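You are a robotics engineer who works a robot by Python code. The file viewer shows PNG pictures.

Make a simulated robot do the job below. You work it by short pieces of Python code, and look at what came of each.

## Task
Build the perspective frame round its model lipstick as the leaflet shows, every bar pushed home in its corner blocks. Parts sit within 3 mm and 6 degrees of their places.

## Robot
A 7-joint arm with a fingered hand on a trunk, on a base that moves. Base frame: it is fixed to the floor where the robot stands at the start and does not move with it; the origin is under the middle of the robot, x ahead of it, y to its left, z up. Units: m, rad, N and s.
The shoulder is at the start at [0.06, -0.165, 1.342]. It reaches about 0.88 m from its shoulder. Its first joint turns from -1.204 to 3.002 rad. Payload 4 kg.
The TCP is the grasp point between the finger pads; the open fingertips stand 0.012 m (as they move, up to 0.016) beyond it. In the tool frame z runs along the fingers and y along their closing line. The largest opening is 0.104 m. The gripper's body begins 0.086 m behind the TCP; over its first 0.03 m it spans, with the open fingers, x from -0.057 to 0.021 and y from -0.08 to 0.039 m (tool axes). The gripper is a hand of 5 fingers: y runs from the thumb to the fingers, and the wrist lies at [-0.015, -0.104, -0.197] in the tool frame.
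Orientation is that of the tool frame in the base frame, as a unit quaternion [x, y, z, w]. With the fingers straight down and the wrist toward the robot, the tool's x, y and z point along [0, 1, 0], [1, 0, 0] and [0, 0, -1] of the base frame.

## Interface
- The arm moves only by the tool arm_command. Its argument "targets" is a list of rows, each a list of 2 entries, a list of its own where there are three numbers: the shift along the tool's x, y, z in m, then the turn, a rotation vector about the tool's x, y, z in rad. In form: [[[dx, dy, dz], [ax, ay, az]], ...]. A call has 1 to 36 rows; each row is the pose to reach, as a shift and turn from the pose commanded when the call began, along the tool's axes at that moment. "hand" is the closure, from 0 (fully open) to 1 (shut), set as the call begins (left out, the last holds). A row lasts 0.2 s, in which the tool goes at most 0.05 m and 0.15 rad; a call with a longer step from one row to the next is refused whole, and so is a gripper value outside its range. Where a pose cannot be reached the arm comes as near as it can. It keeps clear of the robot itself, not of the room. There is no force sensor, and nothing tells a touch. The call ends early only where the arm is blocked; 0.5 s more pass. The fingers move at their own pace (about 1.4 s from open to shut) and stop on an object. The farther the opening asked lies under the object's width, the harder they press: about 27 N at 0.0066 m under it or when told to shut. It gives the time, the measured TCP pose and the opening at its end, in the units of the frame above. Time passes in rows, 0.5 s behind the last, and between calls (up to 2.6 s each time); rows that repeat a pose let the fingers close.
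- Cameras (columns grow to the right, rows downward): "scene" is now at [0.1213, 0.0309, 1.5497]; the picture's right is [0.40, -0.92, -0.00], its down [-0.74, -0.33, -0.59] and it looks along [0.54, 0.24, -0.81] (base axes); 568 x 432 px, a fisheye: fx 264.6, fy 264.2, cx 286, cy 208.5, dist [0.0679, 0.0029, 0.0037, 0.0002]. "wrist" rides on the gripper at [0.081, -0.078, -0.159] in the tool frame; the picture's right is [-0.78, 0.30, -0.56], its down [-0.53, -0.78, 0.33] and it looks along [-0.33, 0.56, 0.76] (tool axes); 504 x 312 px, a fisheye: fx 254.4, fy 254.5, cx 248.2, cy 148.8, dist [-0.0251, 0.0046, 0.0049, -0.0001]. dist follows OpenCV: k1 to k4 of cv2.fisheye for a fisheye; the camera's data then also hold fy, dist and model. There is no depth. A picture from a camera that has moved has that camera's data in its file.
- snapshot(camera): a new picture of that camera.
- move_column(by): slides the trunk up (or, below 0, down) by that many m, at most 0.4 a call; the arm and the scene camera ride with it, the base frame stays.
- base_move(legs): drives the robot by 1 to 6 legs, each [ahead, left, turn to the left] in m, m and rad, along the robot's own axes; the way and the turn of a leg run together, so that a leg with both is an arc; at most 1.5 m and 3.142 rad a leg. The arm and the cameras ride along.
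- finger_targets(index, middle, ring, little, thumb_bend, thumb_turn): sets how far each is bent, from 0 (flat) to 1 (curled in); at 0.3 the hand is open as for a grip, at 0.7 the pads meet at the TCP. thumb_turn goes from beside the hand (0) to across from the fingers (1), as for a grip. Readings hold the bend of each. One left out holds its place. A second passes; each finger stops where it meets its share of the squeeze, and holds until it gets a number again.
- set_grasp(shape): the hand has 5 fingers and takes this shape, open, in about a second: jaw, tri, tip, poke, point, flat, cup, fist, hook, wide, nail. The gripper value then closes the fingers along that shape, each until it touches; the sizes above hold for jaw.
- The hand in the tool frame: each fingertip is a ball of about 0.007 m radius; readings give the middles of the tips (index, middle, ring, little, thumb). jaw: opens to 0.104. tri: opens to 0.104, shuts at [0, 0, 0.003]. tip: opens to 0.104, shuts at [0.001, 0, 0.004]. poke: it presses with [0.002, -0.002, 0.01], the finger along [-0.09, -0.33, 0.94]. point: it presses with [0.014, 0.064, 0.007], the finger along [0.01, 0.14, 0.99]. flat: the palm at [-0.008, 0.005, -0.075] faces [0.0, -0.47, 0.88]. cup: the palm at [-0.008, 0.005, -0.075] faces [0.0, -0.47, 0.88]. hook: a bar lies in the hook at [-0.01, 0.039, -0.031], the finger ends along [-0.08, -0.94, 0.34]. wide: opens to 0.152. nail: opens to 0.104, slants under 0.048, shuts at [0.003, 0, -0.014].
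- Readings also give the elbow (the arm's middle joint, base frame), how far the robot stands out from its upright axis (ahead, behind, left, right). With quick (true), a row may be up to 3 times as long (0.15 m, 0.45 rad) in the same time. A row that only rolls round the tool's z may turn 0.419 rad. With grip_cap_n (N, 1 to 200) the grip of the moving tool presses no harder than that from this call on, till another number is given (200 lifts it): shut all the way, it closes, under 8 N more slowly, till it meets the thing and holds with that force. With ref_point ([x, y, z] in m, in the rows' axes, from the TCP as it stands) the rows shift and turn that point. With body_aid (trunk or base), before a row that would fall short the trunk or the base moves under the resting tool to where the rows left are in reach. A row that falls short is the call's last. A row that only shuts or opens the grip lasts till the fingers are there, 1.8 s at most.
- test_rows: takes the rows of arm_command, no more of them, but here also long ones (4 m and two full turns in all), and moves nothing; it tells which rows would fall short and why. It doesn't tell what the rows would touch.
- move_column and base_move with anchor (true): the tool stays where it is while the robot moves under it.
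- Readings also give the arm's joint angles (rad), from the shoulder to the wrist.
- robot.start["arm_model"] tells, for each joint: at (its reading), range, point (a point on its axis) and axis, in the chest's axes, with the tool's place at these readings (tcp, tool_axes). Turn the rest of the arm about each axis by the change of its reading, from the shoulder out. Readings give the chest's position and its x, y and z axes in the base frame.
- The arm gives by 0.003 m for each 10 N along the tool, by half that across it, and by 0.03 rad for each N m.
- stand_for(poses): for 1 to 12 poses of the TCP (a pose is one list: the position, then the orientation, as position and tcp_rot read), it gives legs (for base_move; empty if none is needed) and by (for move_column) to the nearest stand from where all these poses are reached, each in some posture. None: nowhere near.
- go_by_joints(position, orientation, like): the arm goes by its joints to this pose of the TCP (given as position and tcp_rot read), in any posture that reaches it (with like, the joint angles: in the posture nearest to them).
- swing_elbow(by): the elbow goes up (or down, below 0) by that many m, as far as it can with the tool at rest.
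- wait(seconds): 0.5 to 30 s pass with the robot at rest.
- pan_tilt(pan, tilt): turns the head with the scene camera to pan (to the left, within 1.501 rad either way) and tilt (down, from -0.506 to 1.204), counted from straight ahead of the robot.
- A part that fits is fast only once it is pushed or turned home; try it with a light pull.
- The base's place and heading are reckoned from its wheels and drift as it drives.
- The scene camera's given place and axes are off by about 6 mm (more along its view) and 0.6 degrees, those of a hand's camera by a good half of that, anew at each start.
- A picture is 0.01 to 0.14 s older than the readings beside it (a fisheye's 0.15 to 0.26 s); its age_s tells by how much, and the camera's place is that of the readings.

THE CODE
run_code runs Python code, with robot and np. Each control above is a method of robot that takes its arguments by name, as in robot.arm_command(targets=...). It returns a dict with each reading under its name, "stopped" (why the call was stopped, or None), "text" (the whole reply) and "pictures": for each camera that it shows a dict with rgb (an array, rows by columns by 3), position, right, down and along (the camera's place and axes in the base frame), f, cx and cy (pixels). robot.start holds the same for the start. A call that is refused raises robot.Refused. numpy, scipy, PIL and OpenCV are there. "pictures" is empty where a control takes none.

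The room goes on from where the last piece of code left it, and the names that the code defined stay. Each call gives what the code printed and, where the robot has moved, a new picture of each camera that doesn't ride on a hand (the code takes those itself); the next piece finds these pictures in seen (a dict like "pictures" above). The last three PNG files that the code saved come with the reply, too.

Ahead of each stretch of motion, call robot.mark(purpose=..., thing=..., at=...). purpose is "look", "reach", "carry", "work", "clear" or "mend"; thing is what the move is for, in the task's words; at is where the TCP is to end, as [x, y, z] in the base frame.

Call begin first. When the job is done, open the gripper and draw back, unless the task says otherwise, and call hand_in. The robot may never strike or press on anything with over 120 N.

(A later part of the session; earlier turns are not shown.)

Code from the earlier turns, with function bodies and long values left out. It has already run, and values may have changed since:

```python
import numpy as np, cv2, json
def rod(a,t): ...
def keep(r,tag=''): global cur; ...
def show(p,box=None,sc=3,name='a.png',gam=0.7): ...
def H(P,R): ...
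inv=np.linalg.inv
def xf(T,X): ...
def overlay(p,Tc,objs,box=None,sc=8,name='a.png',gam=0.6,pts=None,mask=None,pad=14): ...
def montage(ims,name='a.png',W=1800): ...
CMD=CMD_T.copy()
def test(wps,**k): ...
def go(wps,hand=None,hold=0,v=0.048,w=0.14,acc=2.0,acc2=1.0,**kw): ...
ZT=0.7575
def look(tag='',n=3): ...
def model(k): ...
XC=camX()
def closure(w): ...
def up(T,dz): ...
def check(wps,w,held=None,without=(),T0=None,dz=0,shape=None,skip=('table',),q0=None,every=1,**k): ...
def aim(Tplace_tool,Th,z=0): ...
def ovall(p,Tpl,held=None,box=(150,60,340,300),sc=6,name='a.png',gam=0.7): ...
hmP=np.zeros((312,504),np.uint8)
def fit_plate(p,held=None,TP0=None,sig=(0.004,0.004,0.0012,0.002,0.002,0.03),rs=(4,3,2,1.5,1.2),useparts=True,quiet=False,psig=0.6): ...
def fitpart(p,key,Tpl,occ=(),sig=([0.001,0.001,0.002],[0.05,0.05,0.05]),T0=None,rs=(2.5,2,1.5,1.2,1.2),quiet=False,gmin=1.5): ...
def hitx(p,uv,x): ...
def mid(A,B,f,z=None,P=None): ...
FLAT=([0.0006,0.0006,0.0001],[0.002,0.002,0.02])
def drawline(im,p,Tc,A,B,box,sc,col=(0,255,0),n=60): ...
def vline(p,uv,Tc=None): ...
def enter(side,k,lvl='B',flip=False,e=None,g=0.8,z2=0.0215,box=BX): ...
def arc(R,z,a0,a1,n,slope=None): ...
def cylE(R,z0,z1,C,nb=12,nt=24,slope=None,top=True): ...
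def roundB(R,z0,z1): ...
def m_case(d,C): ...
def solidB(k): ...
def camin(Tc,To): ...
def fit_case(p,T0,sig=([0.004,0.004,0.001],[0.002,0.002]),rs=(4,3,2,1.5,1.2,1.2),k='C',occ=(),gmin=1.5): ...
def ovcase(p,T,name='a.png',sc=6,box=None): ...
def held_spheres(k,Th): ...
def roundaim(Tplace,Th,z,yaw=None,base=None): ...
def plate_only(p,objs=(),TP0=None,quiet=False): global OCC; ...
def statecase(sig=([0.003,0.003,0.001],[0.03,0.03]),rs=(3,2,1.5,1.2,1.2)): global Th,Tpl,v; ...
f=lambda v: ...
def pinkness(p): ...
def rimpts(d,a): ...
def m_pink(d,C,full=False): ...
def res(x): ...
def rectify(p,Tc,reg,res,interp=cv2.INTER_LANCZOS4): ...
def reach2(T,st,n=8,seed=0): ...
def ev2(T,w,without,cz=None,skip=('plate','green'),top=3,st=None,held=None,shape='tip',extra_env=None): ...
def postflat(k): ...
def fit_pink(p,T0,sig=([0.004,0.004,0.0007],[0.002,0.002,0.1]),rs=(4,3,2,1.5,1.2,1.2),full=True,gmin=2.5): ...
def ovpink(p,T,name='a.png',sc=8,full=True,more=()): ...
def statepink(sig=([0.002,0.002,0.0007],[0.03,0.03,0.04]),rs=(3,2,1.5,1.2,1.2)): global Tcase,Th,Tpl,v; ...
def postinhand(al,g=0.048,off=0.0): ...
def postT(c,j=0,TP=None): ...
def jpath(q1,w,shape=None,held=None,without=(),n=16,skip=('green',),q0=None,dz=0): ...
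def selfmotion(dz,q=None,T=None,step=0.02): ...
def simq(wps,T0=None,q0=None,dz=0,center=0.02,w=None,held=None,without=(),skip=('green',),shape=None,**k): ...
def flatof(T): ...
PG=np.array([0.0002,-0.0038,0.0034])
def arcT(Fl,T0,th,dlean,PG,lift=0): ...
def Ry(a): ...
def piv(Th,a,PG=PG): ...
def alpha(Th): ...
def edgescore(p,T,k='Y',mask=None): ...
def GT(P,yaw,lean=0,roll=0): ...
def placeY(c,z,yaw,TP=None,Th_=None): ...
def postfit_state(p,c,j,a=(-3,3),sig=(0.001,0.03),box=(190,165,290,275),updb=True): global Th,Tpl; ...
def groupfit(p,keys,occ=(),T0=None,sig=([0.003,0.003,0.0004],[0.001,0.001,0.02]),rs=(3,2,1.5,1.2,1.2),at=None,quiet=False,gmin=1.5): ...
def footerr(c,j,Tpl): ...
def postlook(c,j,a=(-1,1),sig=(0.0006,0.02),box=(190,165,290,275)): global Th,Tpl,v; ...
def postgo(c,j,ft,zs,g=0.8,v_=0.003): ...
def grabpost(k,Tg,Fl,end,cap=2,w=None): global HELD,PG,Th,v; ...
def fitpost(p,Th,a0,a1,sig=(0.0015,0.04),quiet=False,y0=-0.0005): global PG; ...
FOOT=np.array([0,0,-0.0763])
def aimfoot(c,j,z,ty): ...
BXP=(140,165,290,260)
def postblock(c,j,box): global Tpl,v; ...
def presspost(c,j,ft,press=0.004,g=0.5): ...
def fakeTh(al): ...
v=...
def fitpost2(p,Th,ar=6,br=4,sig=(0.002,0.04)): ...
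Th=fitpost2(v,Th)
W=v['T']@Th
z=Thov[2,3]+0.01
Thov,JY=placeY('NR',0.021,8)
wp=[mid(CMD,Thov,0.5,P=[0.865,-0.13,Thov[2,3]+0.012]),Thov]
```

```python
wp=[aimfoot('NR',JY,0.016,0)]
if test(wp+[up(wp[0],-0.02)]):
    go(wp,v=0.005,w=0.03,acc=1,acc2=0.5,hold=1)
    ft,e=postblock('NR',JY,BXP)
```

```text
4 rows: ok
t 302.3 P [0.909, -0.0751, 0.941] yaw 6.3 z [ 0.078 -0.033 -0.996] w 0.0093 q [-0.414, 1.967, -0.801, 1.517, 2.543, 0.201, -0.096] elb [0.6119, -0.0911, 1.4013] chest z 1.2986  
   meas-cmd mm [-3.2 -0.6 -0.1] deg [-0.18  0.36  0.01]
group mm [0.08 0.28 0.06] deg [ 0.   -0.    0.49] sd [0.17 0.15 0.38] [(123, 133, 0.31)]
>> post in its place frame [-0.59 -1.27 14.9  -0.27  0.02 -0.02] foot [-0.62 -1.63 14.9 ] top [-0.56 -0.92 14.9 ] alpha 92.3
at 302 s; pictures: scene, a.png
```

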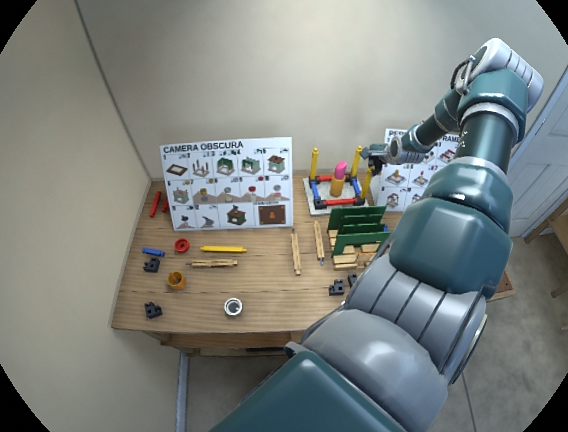

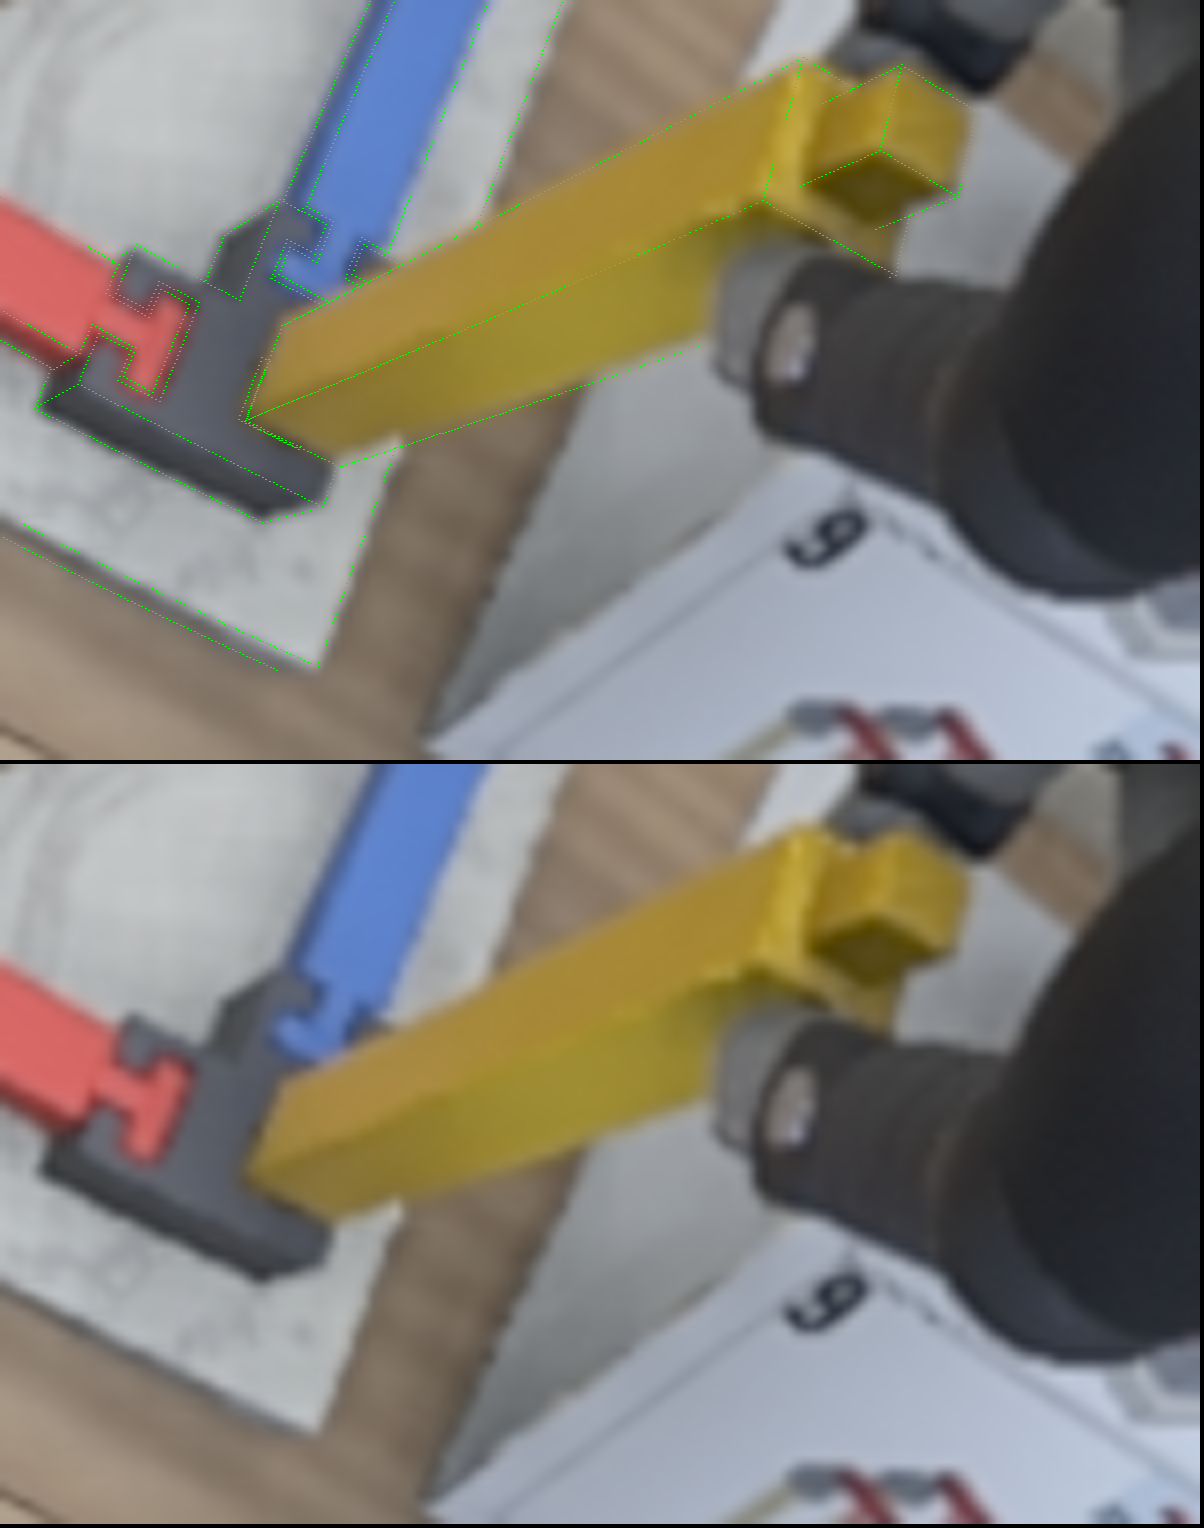

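```python
Th=fitpost(v,Th,-1,1,sig=(0.001,0.02)); Tpl=groupfit(v,['BNR'],[(Th,model('Y')[1]),(Th@H([0,0,-0.004],np.eye(3)),model('Y')[1])],sig=([0.003,0.003,0.0004],[0.001,0.001,0.008])); ft,e=footerr('NR',JY,Tpl); print(cur['fingertips'])
ovall(v,Tpl,('Y',Th),box=BXP,sc=8)
```

```text
pivot 1.0 then mm [-0.4  0.   0.1] deg [ 0.39 -1.01 -1.03] sd [0.17 0.14 0.27] [0.08 0.08 0.58] [(219, 225, 0.2)] alpha 92.3 pinch in post [ 4.5 -0.5 55.8]
group mm [0.04 0.35 0.03] deg [-0.   -0.    0.44] sd [0.17 0.15 0.38] [(123, 132, 0.3)]
>> post in its place frame [-0.84 -0.74 15.08  0.15  0.   -0.92] foot [-0.85 -0.54 15.08] top [-0.84 -0.95 15.08] alpha 92.3
[[0.0009, 0.0114, 0.0039], [-0.0079, -0.0017, -0.0588], [-0.0242, -0.005, -0.0653], [-0.0367, -0.0044, -0.0694], [0.0013, -0.0116, 0.0032]]
at 302 s; pictures: a.png
```

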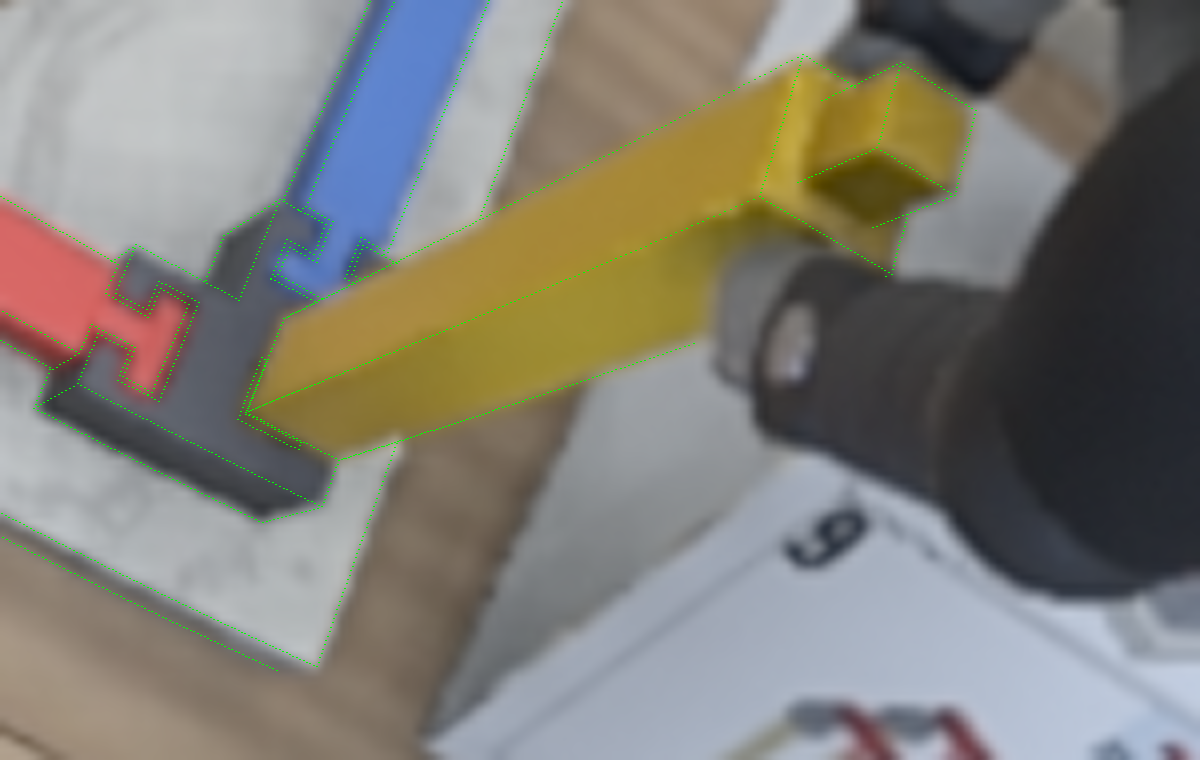

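```python
robot.mark(purpose='work',thing='push the third yellow post into the near-right block',at=aim(postT('NR',JY,Tpl),Th,0)[:3,3].tolist())
BIAS=np.array([-0.5,-0.55,0])
postgo('NR',JY,ft-BIAS,[0.0135,0.007],g=0.8)
ft,e=postlook('NR',JY,a=(-3,3),sig=(0.002,0.03),box=BXP)
```

```text
t 303.5 P [0.9098, -0.0732, 0.9325] yaw 6.3 z [ 0.082 -0.034 -0.996] w 0.0091 q [-0.438, 1.95, -0.78, 1.506, 2.545, 0.211, -0.105] elb [0.6146, -0.0917, 1.396] chest z 1.2986  
   meas-cmd mm [-2.5  1.5 -0.5] deg [-0.25  0.12  0.01]
pivot 1.0 then mm [-0.6  0.   1.8] deg [ 0.36 -0.97 -0.86] sd [0.2  0.15 0.38] [0.09 0.09 0.7 ] [(189, 223, 0.23)] alpha 92.4 pinch in post [ 4.1 -0.5 54.2]
group mm [-0.01  0.83  0.  ] deg [-0.    0.    0.22] sd [0.16 0.15 0.38] [(128, 137, 0.3)]
>> post in its place frame [-1.27  0.13  9.18  0.72 -0.02 -1.47] foot [-1.23  1.08  9.19] top [-1.31 -0.83  9.17] alpha 92.4
at 304 s; pictures: scene, a.png
```

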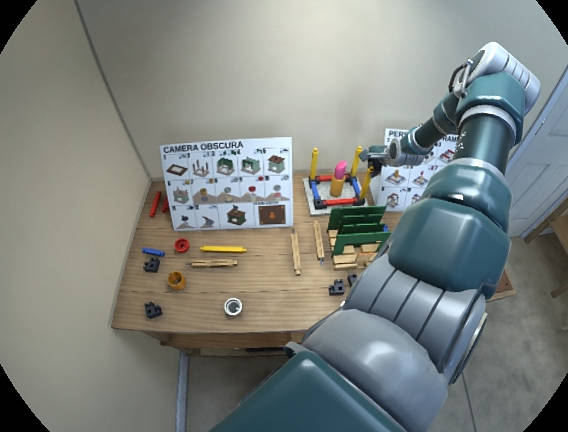

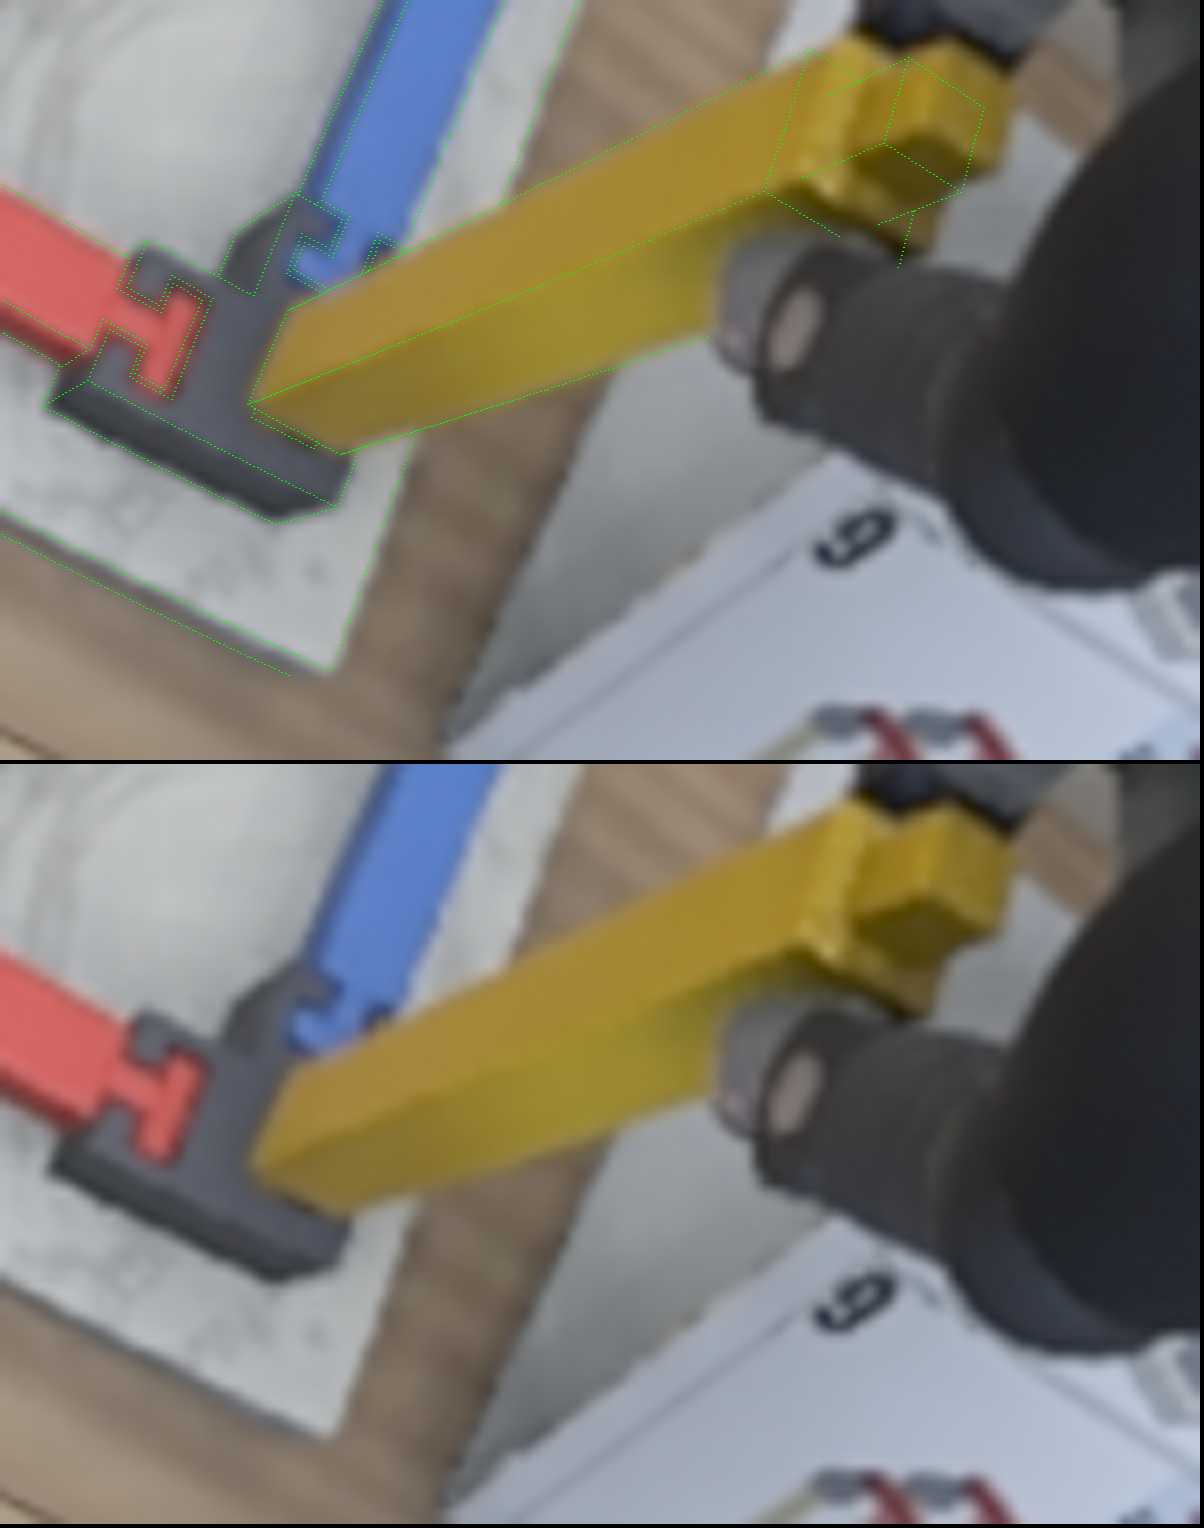

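```python
def fitpost3(p,Th,zs=np.arange(-2,10,1.),ar=3,br=2,sig=(0.0015,0.03)):
    Rx=lambda b_:H(PG,rod([1,0,0],np.radians(b_)))@H(-PG,np.eye(3))
    best=max(((edgescore(p,piv(Rx(b_)@Th,a,PG)@H([0,0,z*1e-3],np.eye(3))),a,b_,z) for a in np.arange(-ar,ar+.1,1) for b_ in np.arange(-br,br+.1,1) for z in zs))
    T=piv(Rx(best[2])@Th,best[1],PG)@H([0,0,best[3]*1e-3],np.eye(3)); print(np.round(best,2))
    return fitpost(p,T,0,0,sig=sig)
Th=fitpost3(v,Th,ar=2,br=1); Tpl=groupfit(v,['BNR'],[(Th,model('Y')[1]),(Th@H([0,0,-0.004],np.eye(3)),model('Y')[1])],sig=([0.003,0.003,0.0004],[0.001,0.001,0.008])); ft,e=footerr('NR',JY,Tpl); print(cur['fingertips'])
Tp_=fit_plate(v,('Y',Th)); footerr('NR',JY,Tp_); fitpart(v,'BNR',Tp_,[(Th,model('Y')[1])],sig=FLAT)
montage([ovall(v,Tpl,('Y',Th),box=(140,160,290,240),sc=9,name=None),show(v,(155,195,200,235),20,None,0.6)],'a.png')
```

```text
[4.31 1.   1.   5.  ]
pivot 0.0 then mm [-0.2  0.   0.1] deg [ 0.25 -0.45  0.69] sd [0.16 0.14 0.25] [0.08 0.08 0.59] [(238, 243, 0.25)] alpha 92.9 pinch in post [ 4.4 -0.5 49.1]
group mm [-0.01  0.81  0.  ] deg [-0.    0.    0.22] sd [0.16 0.15 0.38] [(127, 136, 0.29)]
>> post in its place frame [-2.030e+00 -6.300e-01  1.433e+01 -1.000e-02  5.500e-01 -7.400e-01] foot [-2.77 -0.63 14.33] top [-1.3  -0.63 14.33] alpha 92.9
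[[0.0023, 0.0088, 0.0041], [-0.0079, -0.0017, -0.0588], [-0.0242, -0.005, -0.0653], [-0.0367, -0.0044, -0.0694], [0.0017, -0.0098, 0.0023]]
plate moved mm [ 0.1  0.3 -1.6] deg [-0.07  0.04  0.1 ] sd [0.09 0.04 0.16] tex 191 0.1 [(278, 299, 0.17), (110, 112, 0.27), (103, 107, 0.31), (181, 182, 0.21), (113, 123, 0.26), (105, 172, 0.34), (217, 218, 0.18), (121, 121, 0.31), (100, 103, 0.53), (176, 177, 0.3), (191, 208, 0.36)]
>> post in its place frame [-2.56 -0.96 15.83  0.03  0.62 -0.62] foot [-3.39 -0.91 15.83] top [-1.73 -1.01 15.82] alpha 92.9
BNR vs BUILT [ 0.17  0.18  0.   -0.    0.01  0.45] sd [0.12 0.12 0.1 ] [0.11 0.11 0.3 ] [(128, 136, 0.24)]
at 304 s; pictures: a.png
```

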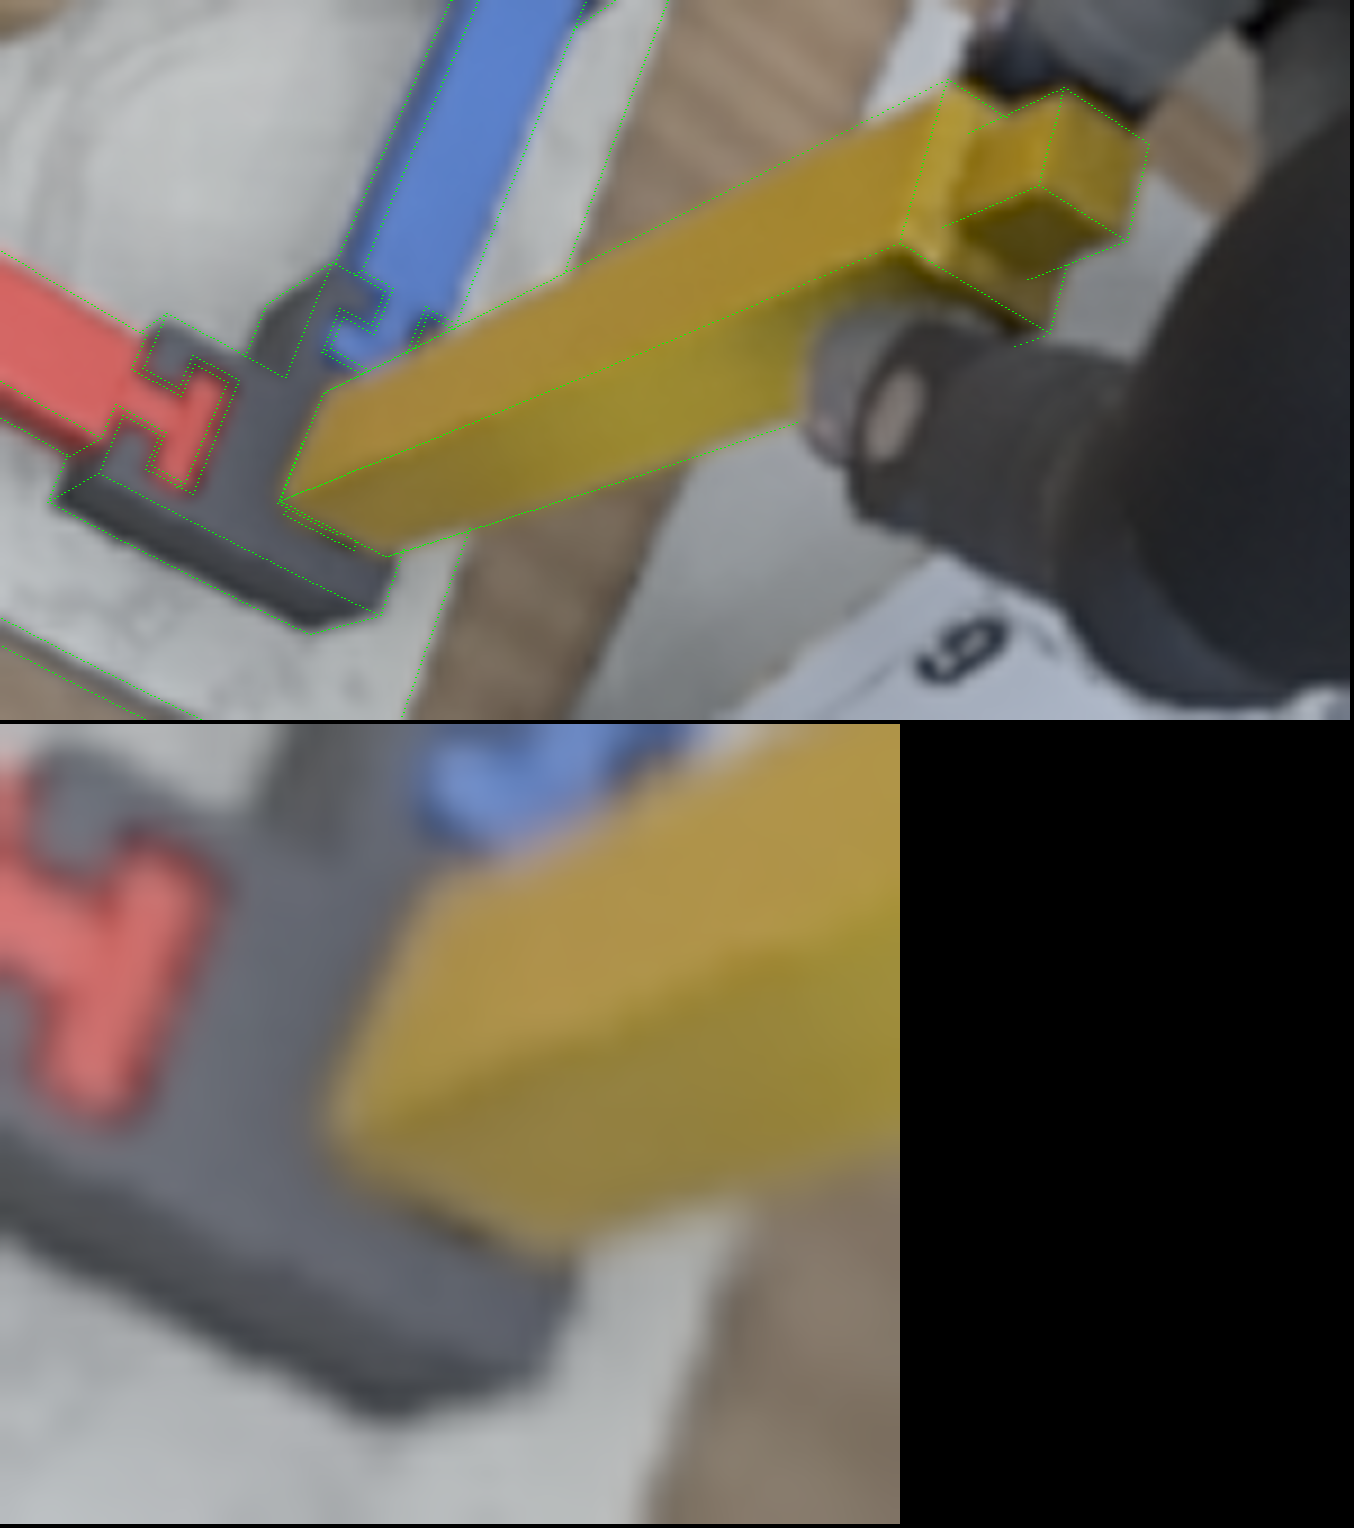

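```python
robot.mark(purpose='mend',thing='third yellow post: tenon off the rim, over the hole',at=CMD[:3,3].tolist())
Tq=CMD@postT('NR',JY,Tpl); T1=up(CMD,0.002); T2=T1.copy(); T2[:3,3]+=Tq[:3,:3]@np.array([0.0023,0,0])
go([T1,T2],v=0.002,acc=0.5,acc2=0.5,hold=1); print(cur['fingertips'])
ft,e=postlook('NR',JY,a=(-3,3),sig=(0.0015,0.03),box=BXP)
```

```text
t 304.6 P [0.9102, -0.0761, 0.9362] yaw 6.3 z [ 0.081 -0.032 -0.996] w 0.0093 q [-0.421, 1.951, -0.794, 1.504, 2.534, 0.204, -0.099] elb [0.6132, -0.0917, 1.3994] chest z 1.3006  
   meas-cmd mm [-2.5  0.9  1.2] deg [-0.17  0.2   0.01]
[[0.0008, 0.0086, 0.0029], [-0.0079, -0.0017, -0.0588], [-0.0242, -0.005, -0.0653], [-0.0367, -0.0044, -0.0694], [0.0017, -0.0098, 0.0023]]
pivot 1.0 then mm [ 0.3  0.  -0.4] deg [ 1.45 -1.23 -1.94] sd [0.17 0.14 0.26] [0.09 0.08 0.55] [(231, 236, 0.23)] alpha 92.7 pinch in post [ 4.7 -0.5 50.2]
group mm [ 0.6  -0.4   0.04] deg [ 0.   -0.    0.32] sd [0.16 0.15 0.38] [(131, 140, 0.25)]
>> post in its place frame [-0.95  0.62 16.9   1.42  0.37 -2.83] foot [-1.39  2.52 16.93] top [-0.5  -1.29 16.88] alpha 92.7
at 305 s; pictures: scene, a.png
```

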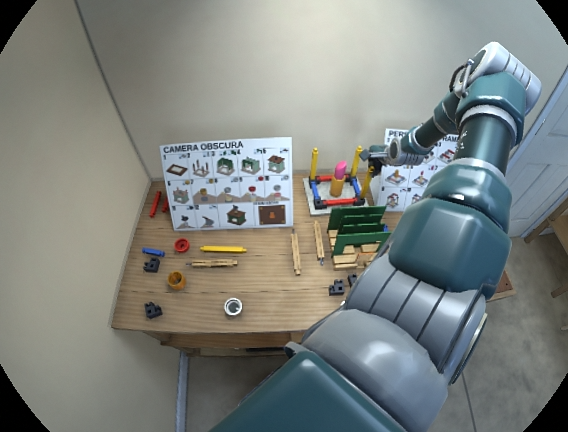

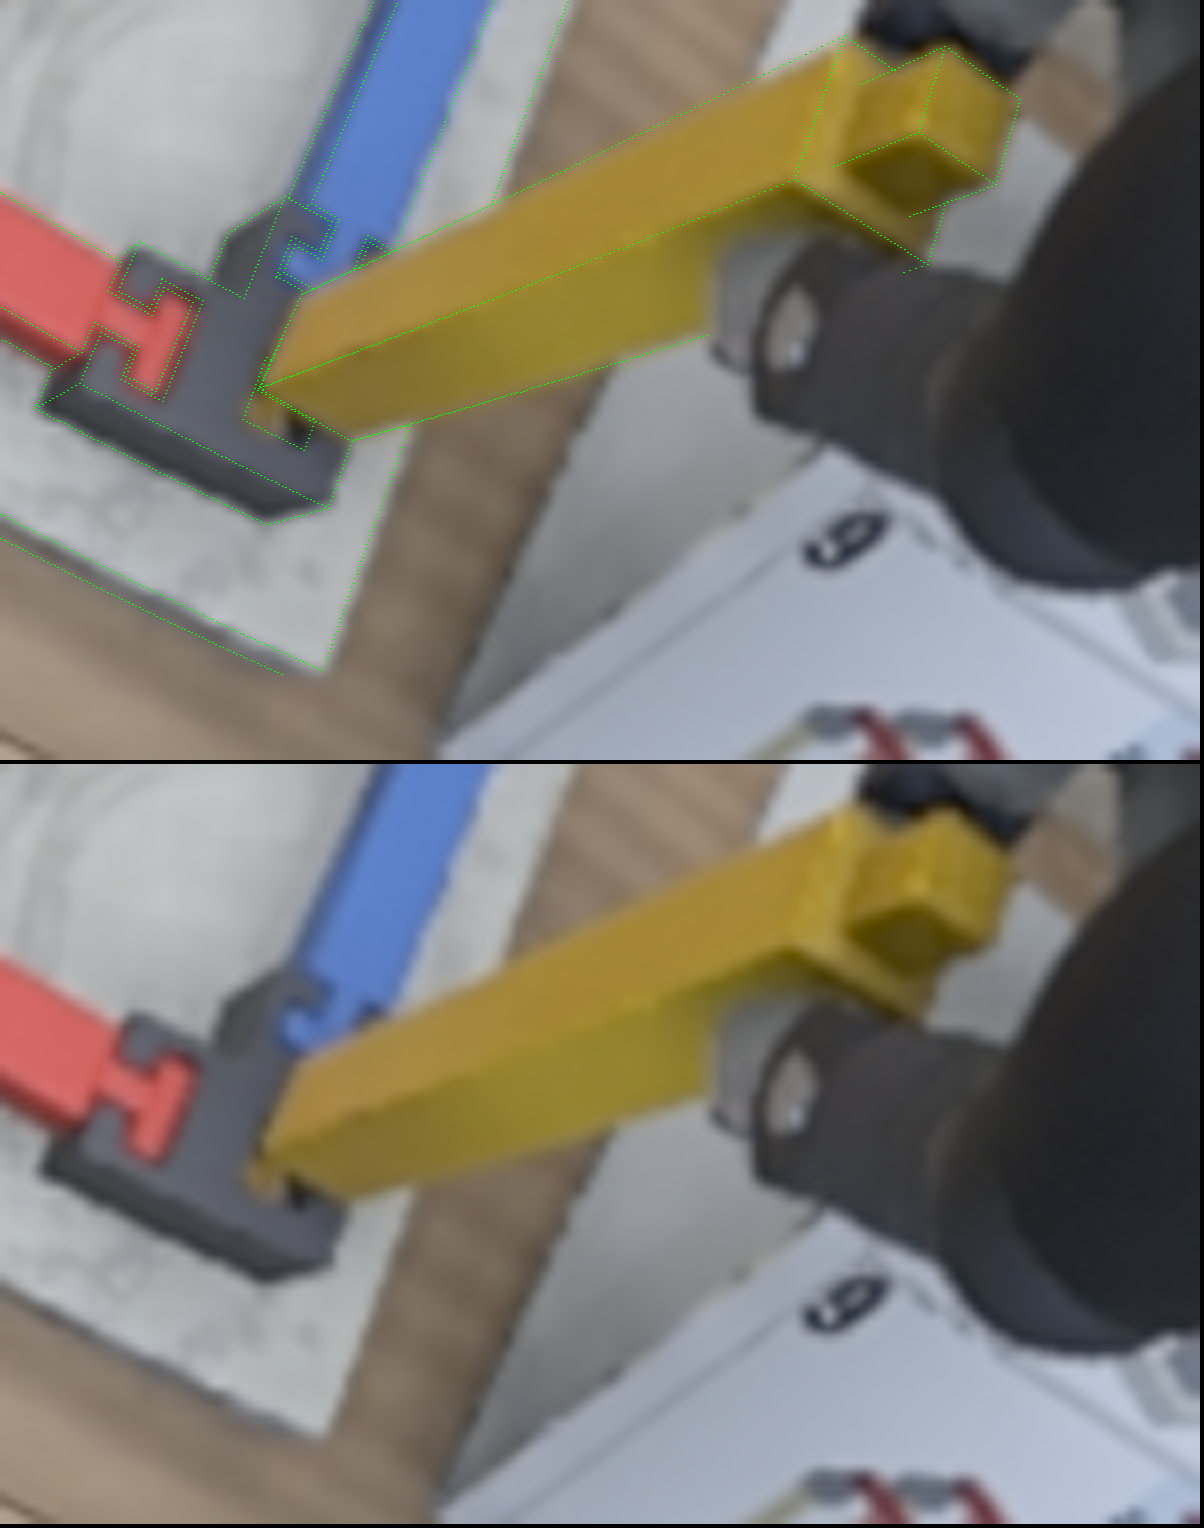

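```python
T1=aimfoot('NR',JY,0.017,0); T1=mid(CMD,T1,0.6)
go([T1],v=0.002,w=0.02,acc=0.5,acc2=0.5,hold=3,hand=closure(0.011),grip_cap_n=200); print(cur['fingertips'])
v=look('post NR',n=6); Th=fitpost3(v,Th,zs=np.arange(-4,3,1.),ar=6,br=3)
Tpl=groupfit(v,['BNR'],[(Th,model('Y')[1]),(Th@H([0,0,-0.004],np.eye(3)),model('Y')[1])],sig=([0.003,0.003,0.0004],[0.001,0.001,0.008])); ft,e=footerr('NR',JY,Tpl)
montage([ovall(v,Tpl,('Y',Th),box=BXP,sc=8,name=None),show(v,BXP,8,None,0.7)],'a.png')
```

```text
t 306.0 P [0.9112, -0.0771, 0.9338] yaw 8.0 z [ 0.072 -0.033 -0.997] w 0.0128 q [-0.375, 1.929, -0.806, 1.484, 2.484, 0.166, -0.105] elb [0.6096, -0.0998, 1.3918] chest z 1.3006  
   meas-cmd mm [-2.1  0.2 -1.3] deg [ 0.   -0.02  0.  ]
[[0.0008, 0.0105, 0.0032], [-0.0079, -0.0017, -0.0588], [-0.0242, -0.005, -0.0653], [-0.0367, -0.0044, -0.0694], [0.0021, -0.0121, 0.0023]]
[ 4.24 -4.   -1.    0.  ]
pivot 0.0 then mm [ 0.1 -0.  -0.3] deg [-0.47  0.31  0.11] sd [0.14 0.14 0.28] [0.08 0.08 0.57] [(205, 218, 0.17)] alpha 89.0 pinch in post [ 4.4 -0.5 50.4]
group mm [ 0.43  1.08 -0.06] deg [-0.   -0.    0.68] sd [0.15 0.14 0.38] [(154, 159, 0.24)]
>> post in its place frame [ 5.14  0.56 14.69  1.28 -3.43 -1.5 ] foot [ 9.73  2.21 14.85] top [ 0.55 -1.09 14.54] alpha 89.0
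at 306 s; pictures: scene, a.png
```

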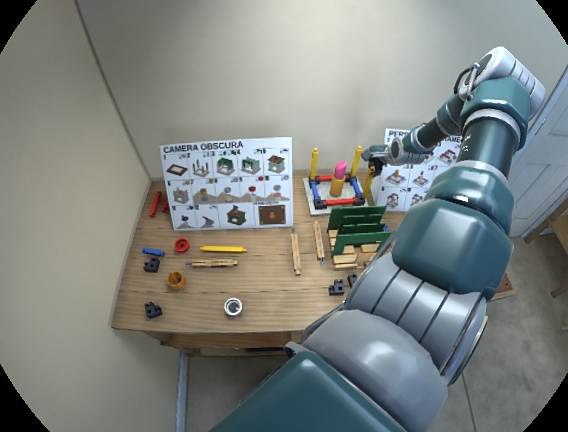

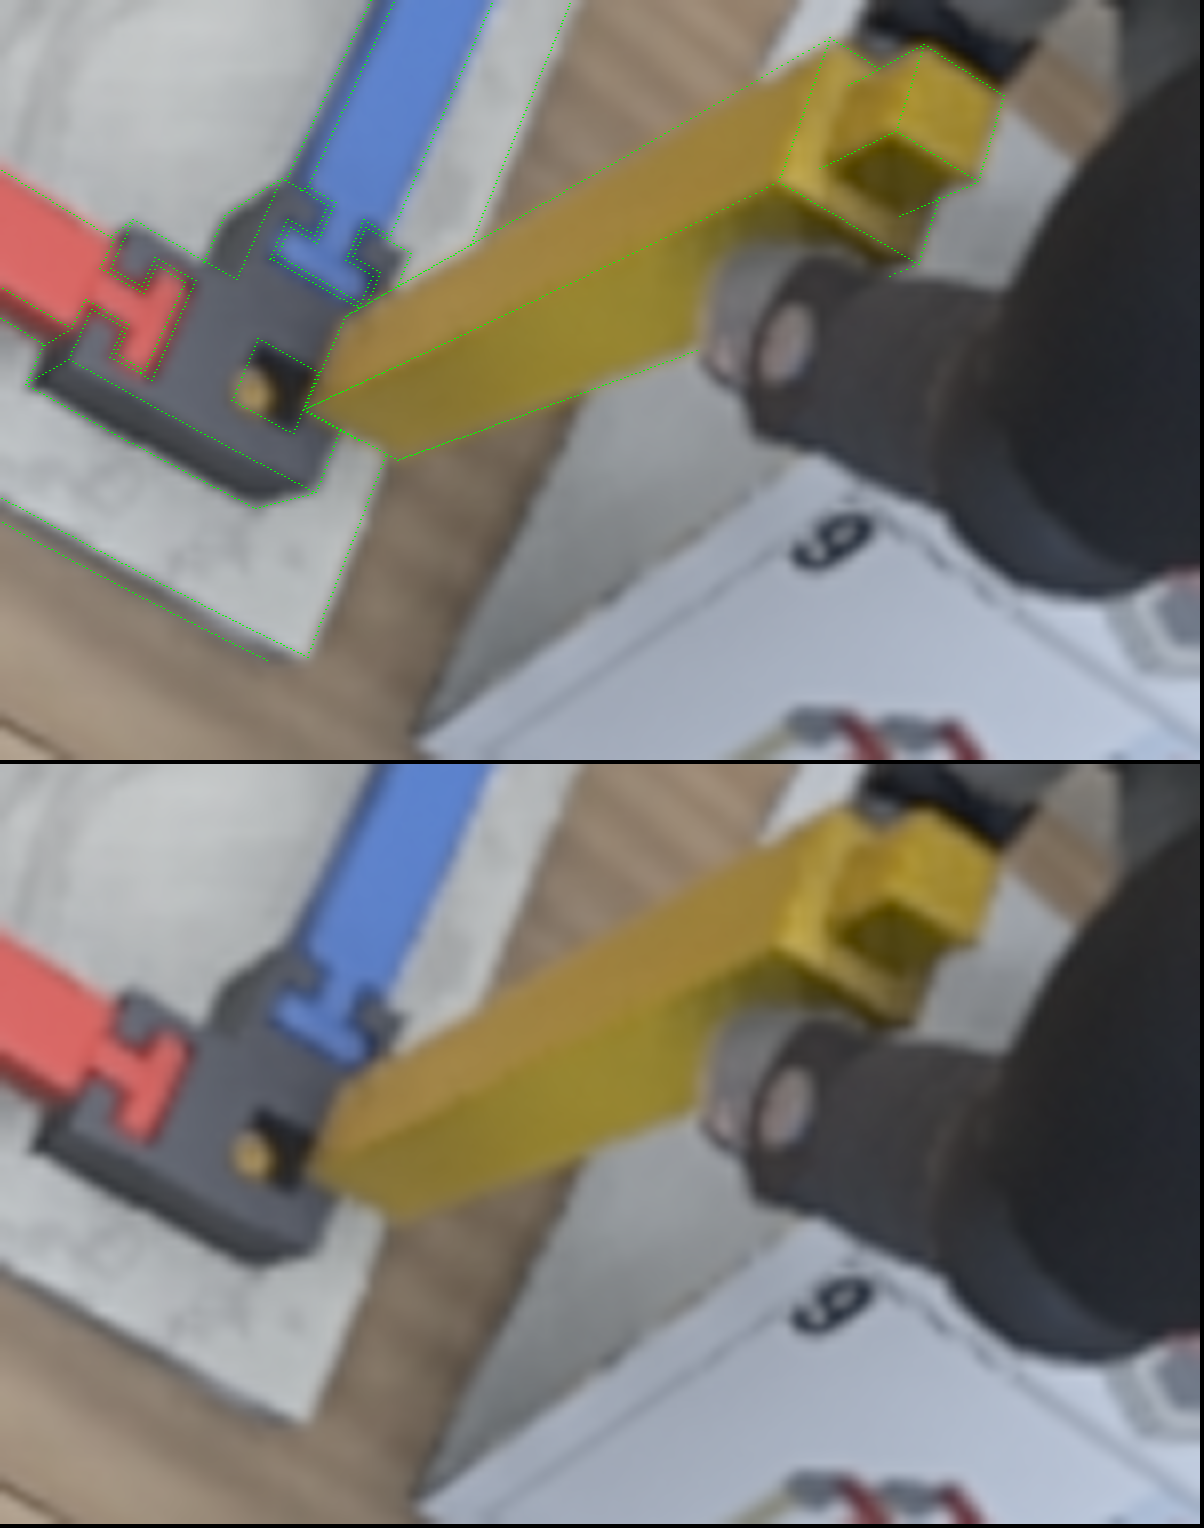

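```python
def aimfoot(c,j,z,ty,bias=np.array([-0.0005,-0.00055,0])):
    return CMD@postT(c,j,Tpl)@H(FOOT+[0,0,z]+bias,Ry(ty))@H(-FOOT,np.eye(3))@inv(Th)
go([(up(CMD,0.002),0.003),aimfoot('NR',JY,0.017,-3.4)],v=0.004,w=0.02,acc=1,acc2=0.5,hold=2); print(cur['fingertips'])
ft,e=postlook('NR',JY,a=(-3,3),sig=(0.001,0.03),box=BXP)
```

```text
t 307.9 P [0.9095, -0.0652, 0.9372] yaw 9.2 z [ 0.051 -0.033 -0.998] w 0.0136 q [-0.393, 1.944, -0.78, 1.496, 2.482, 0.138, -0.106] elb [0.6098, -0.0953, 1.4003] chest z 1.3006  
   meas-cmd mm [-2.4  2.1 -0.1] deg [ 0.13 -0.09 -0.26]
[[0.0008, 0.0105, 0.0032], [-0.0079, -0.0017, -0.0588], [-0.0242, -0.005, -0.0653], [-0.0367, -0.0044, -0.0694], [0.0021, -0.0121, 0.0023]]
pivot 0.0 then mm [-0.1  0.   0.4] deg [-1.22  0.45 -1.1 ] sd [0.14 0.14 0.27] [0.08 0.08 0.6 ] [(213, 222, 0.2)] alpha 89.5 pinch in post [ 4.5 -0.5 50. ]
group mm [ 0.22  0.83 -0.02] deg [-0.   -0.    0.38] sd [0.17 0.15 0.38] [(116, 126, 0.25)]
>> post in its place frame [-6.85 -1.5  17.53 -1.13 -2.89 -1.09] foot [-3.02 -3.04 17.64] top [-10.68   0.04  17.42] alpha 89.5
at 308 s; pictures: scene, a.png
```

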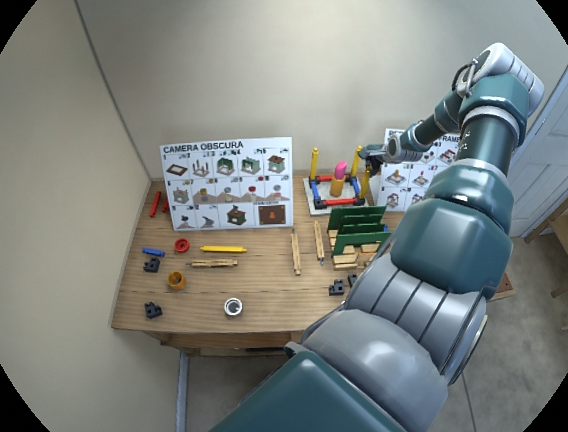

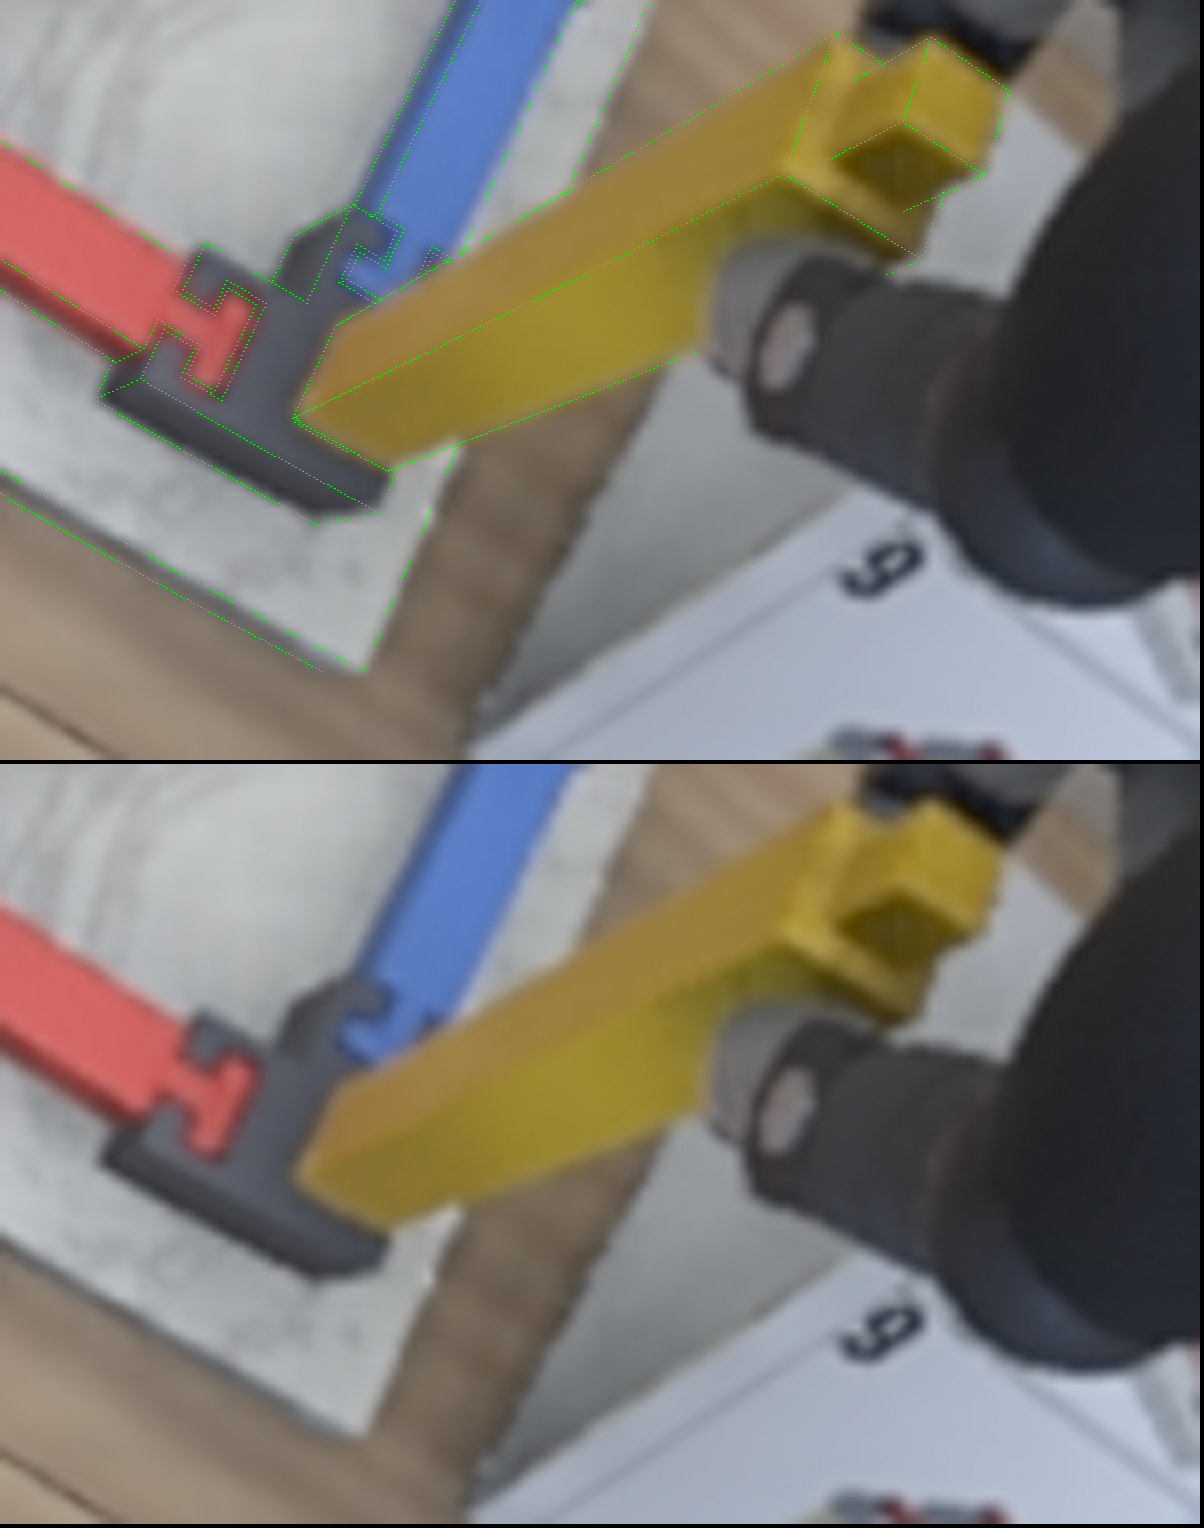

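```python
for i in range(2):
    keep(robot.wait(seconds=0.5)); print(cur['gripper_width'],cur['fingertips'][0],cur['fingertips'][4])
    ft,e=postlook('NR',JY,a=(-2,2),sig=(0.001,0.03),box=BXP)
```

```text
0.0124 [0.0008, 0.0105, 0.0032] [0.0012, -0.0099, 0.0022]
pivot -1.0 then mm [ 1.1 -0.1 -0.6] deg [1.13 0.08 3.77] sd [0.13 0.14 0.27] [0.09 0.09 0.68] [(212, 218, 0.23)] alpha 88.6 pinch in post [ 3.8 -0.4 50.6]
group mm [ 0.25  1.02 -0.03] deg [-0.01 -0.01  0.41] sd [0.16 0.15 0.38] [(122, 138, 0.26)]
>> post in its place frame [-4.71  0.21 16.93 -0.11 -3.77  2.64] foot [ 0.31  0.17 17.1 ] top [-9.72  0.24 16.77] alpha 88.6
0.0118 [0.0008, 0.0105, 0.0032] [0.0011, -0.0108, 0.0012]
pivot -1.0 then mm [-0.5  0.   0.6] deg [-0.69  0.69  0.83] sd [0.15 0.14 0.29] [0.09 0.09 0.66] [(212, 221, 0.27)] alpha 88.2 pinch in post [ 4.4 -0.5 50.5]
group mm [ 0.28  0.94 -0.04] deg [-0.   -0.    0.46] sd [0.16 0.15 0.38] [(124, 137, 0.21)]
>> post in its place frame [-5.02 -0.84 17.49 -0.87 -4.09  3.35] foot [ 0.46 -1.84 17.7 ] top [-10.5    0.15  17.29] alpha 88.2
at 309 s; pictures: scene, a.png
```

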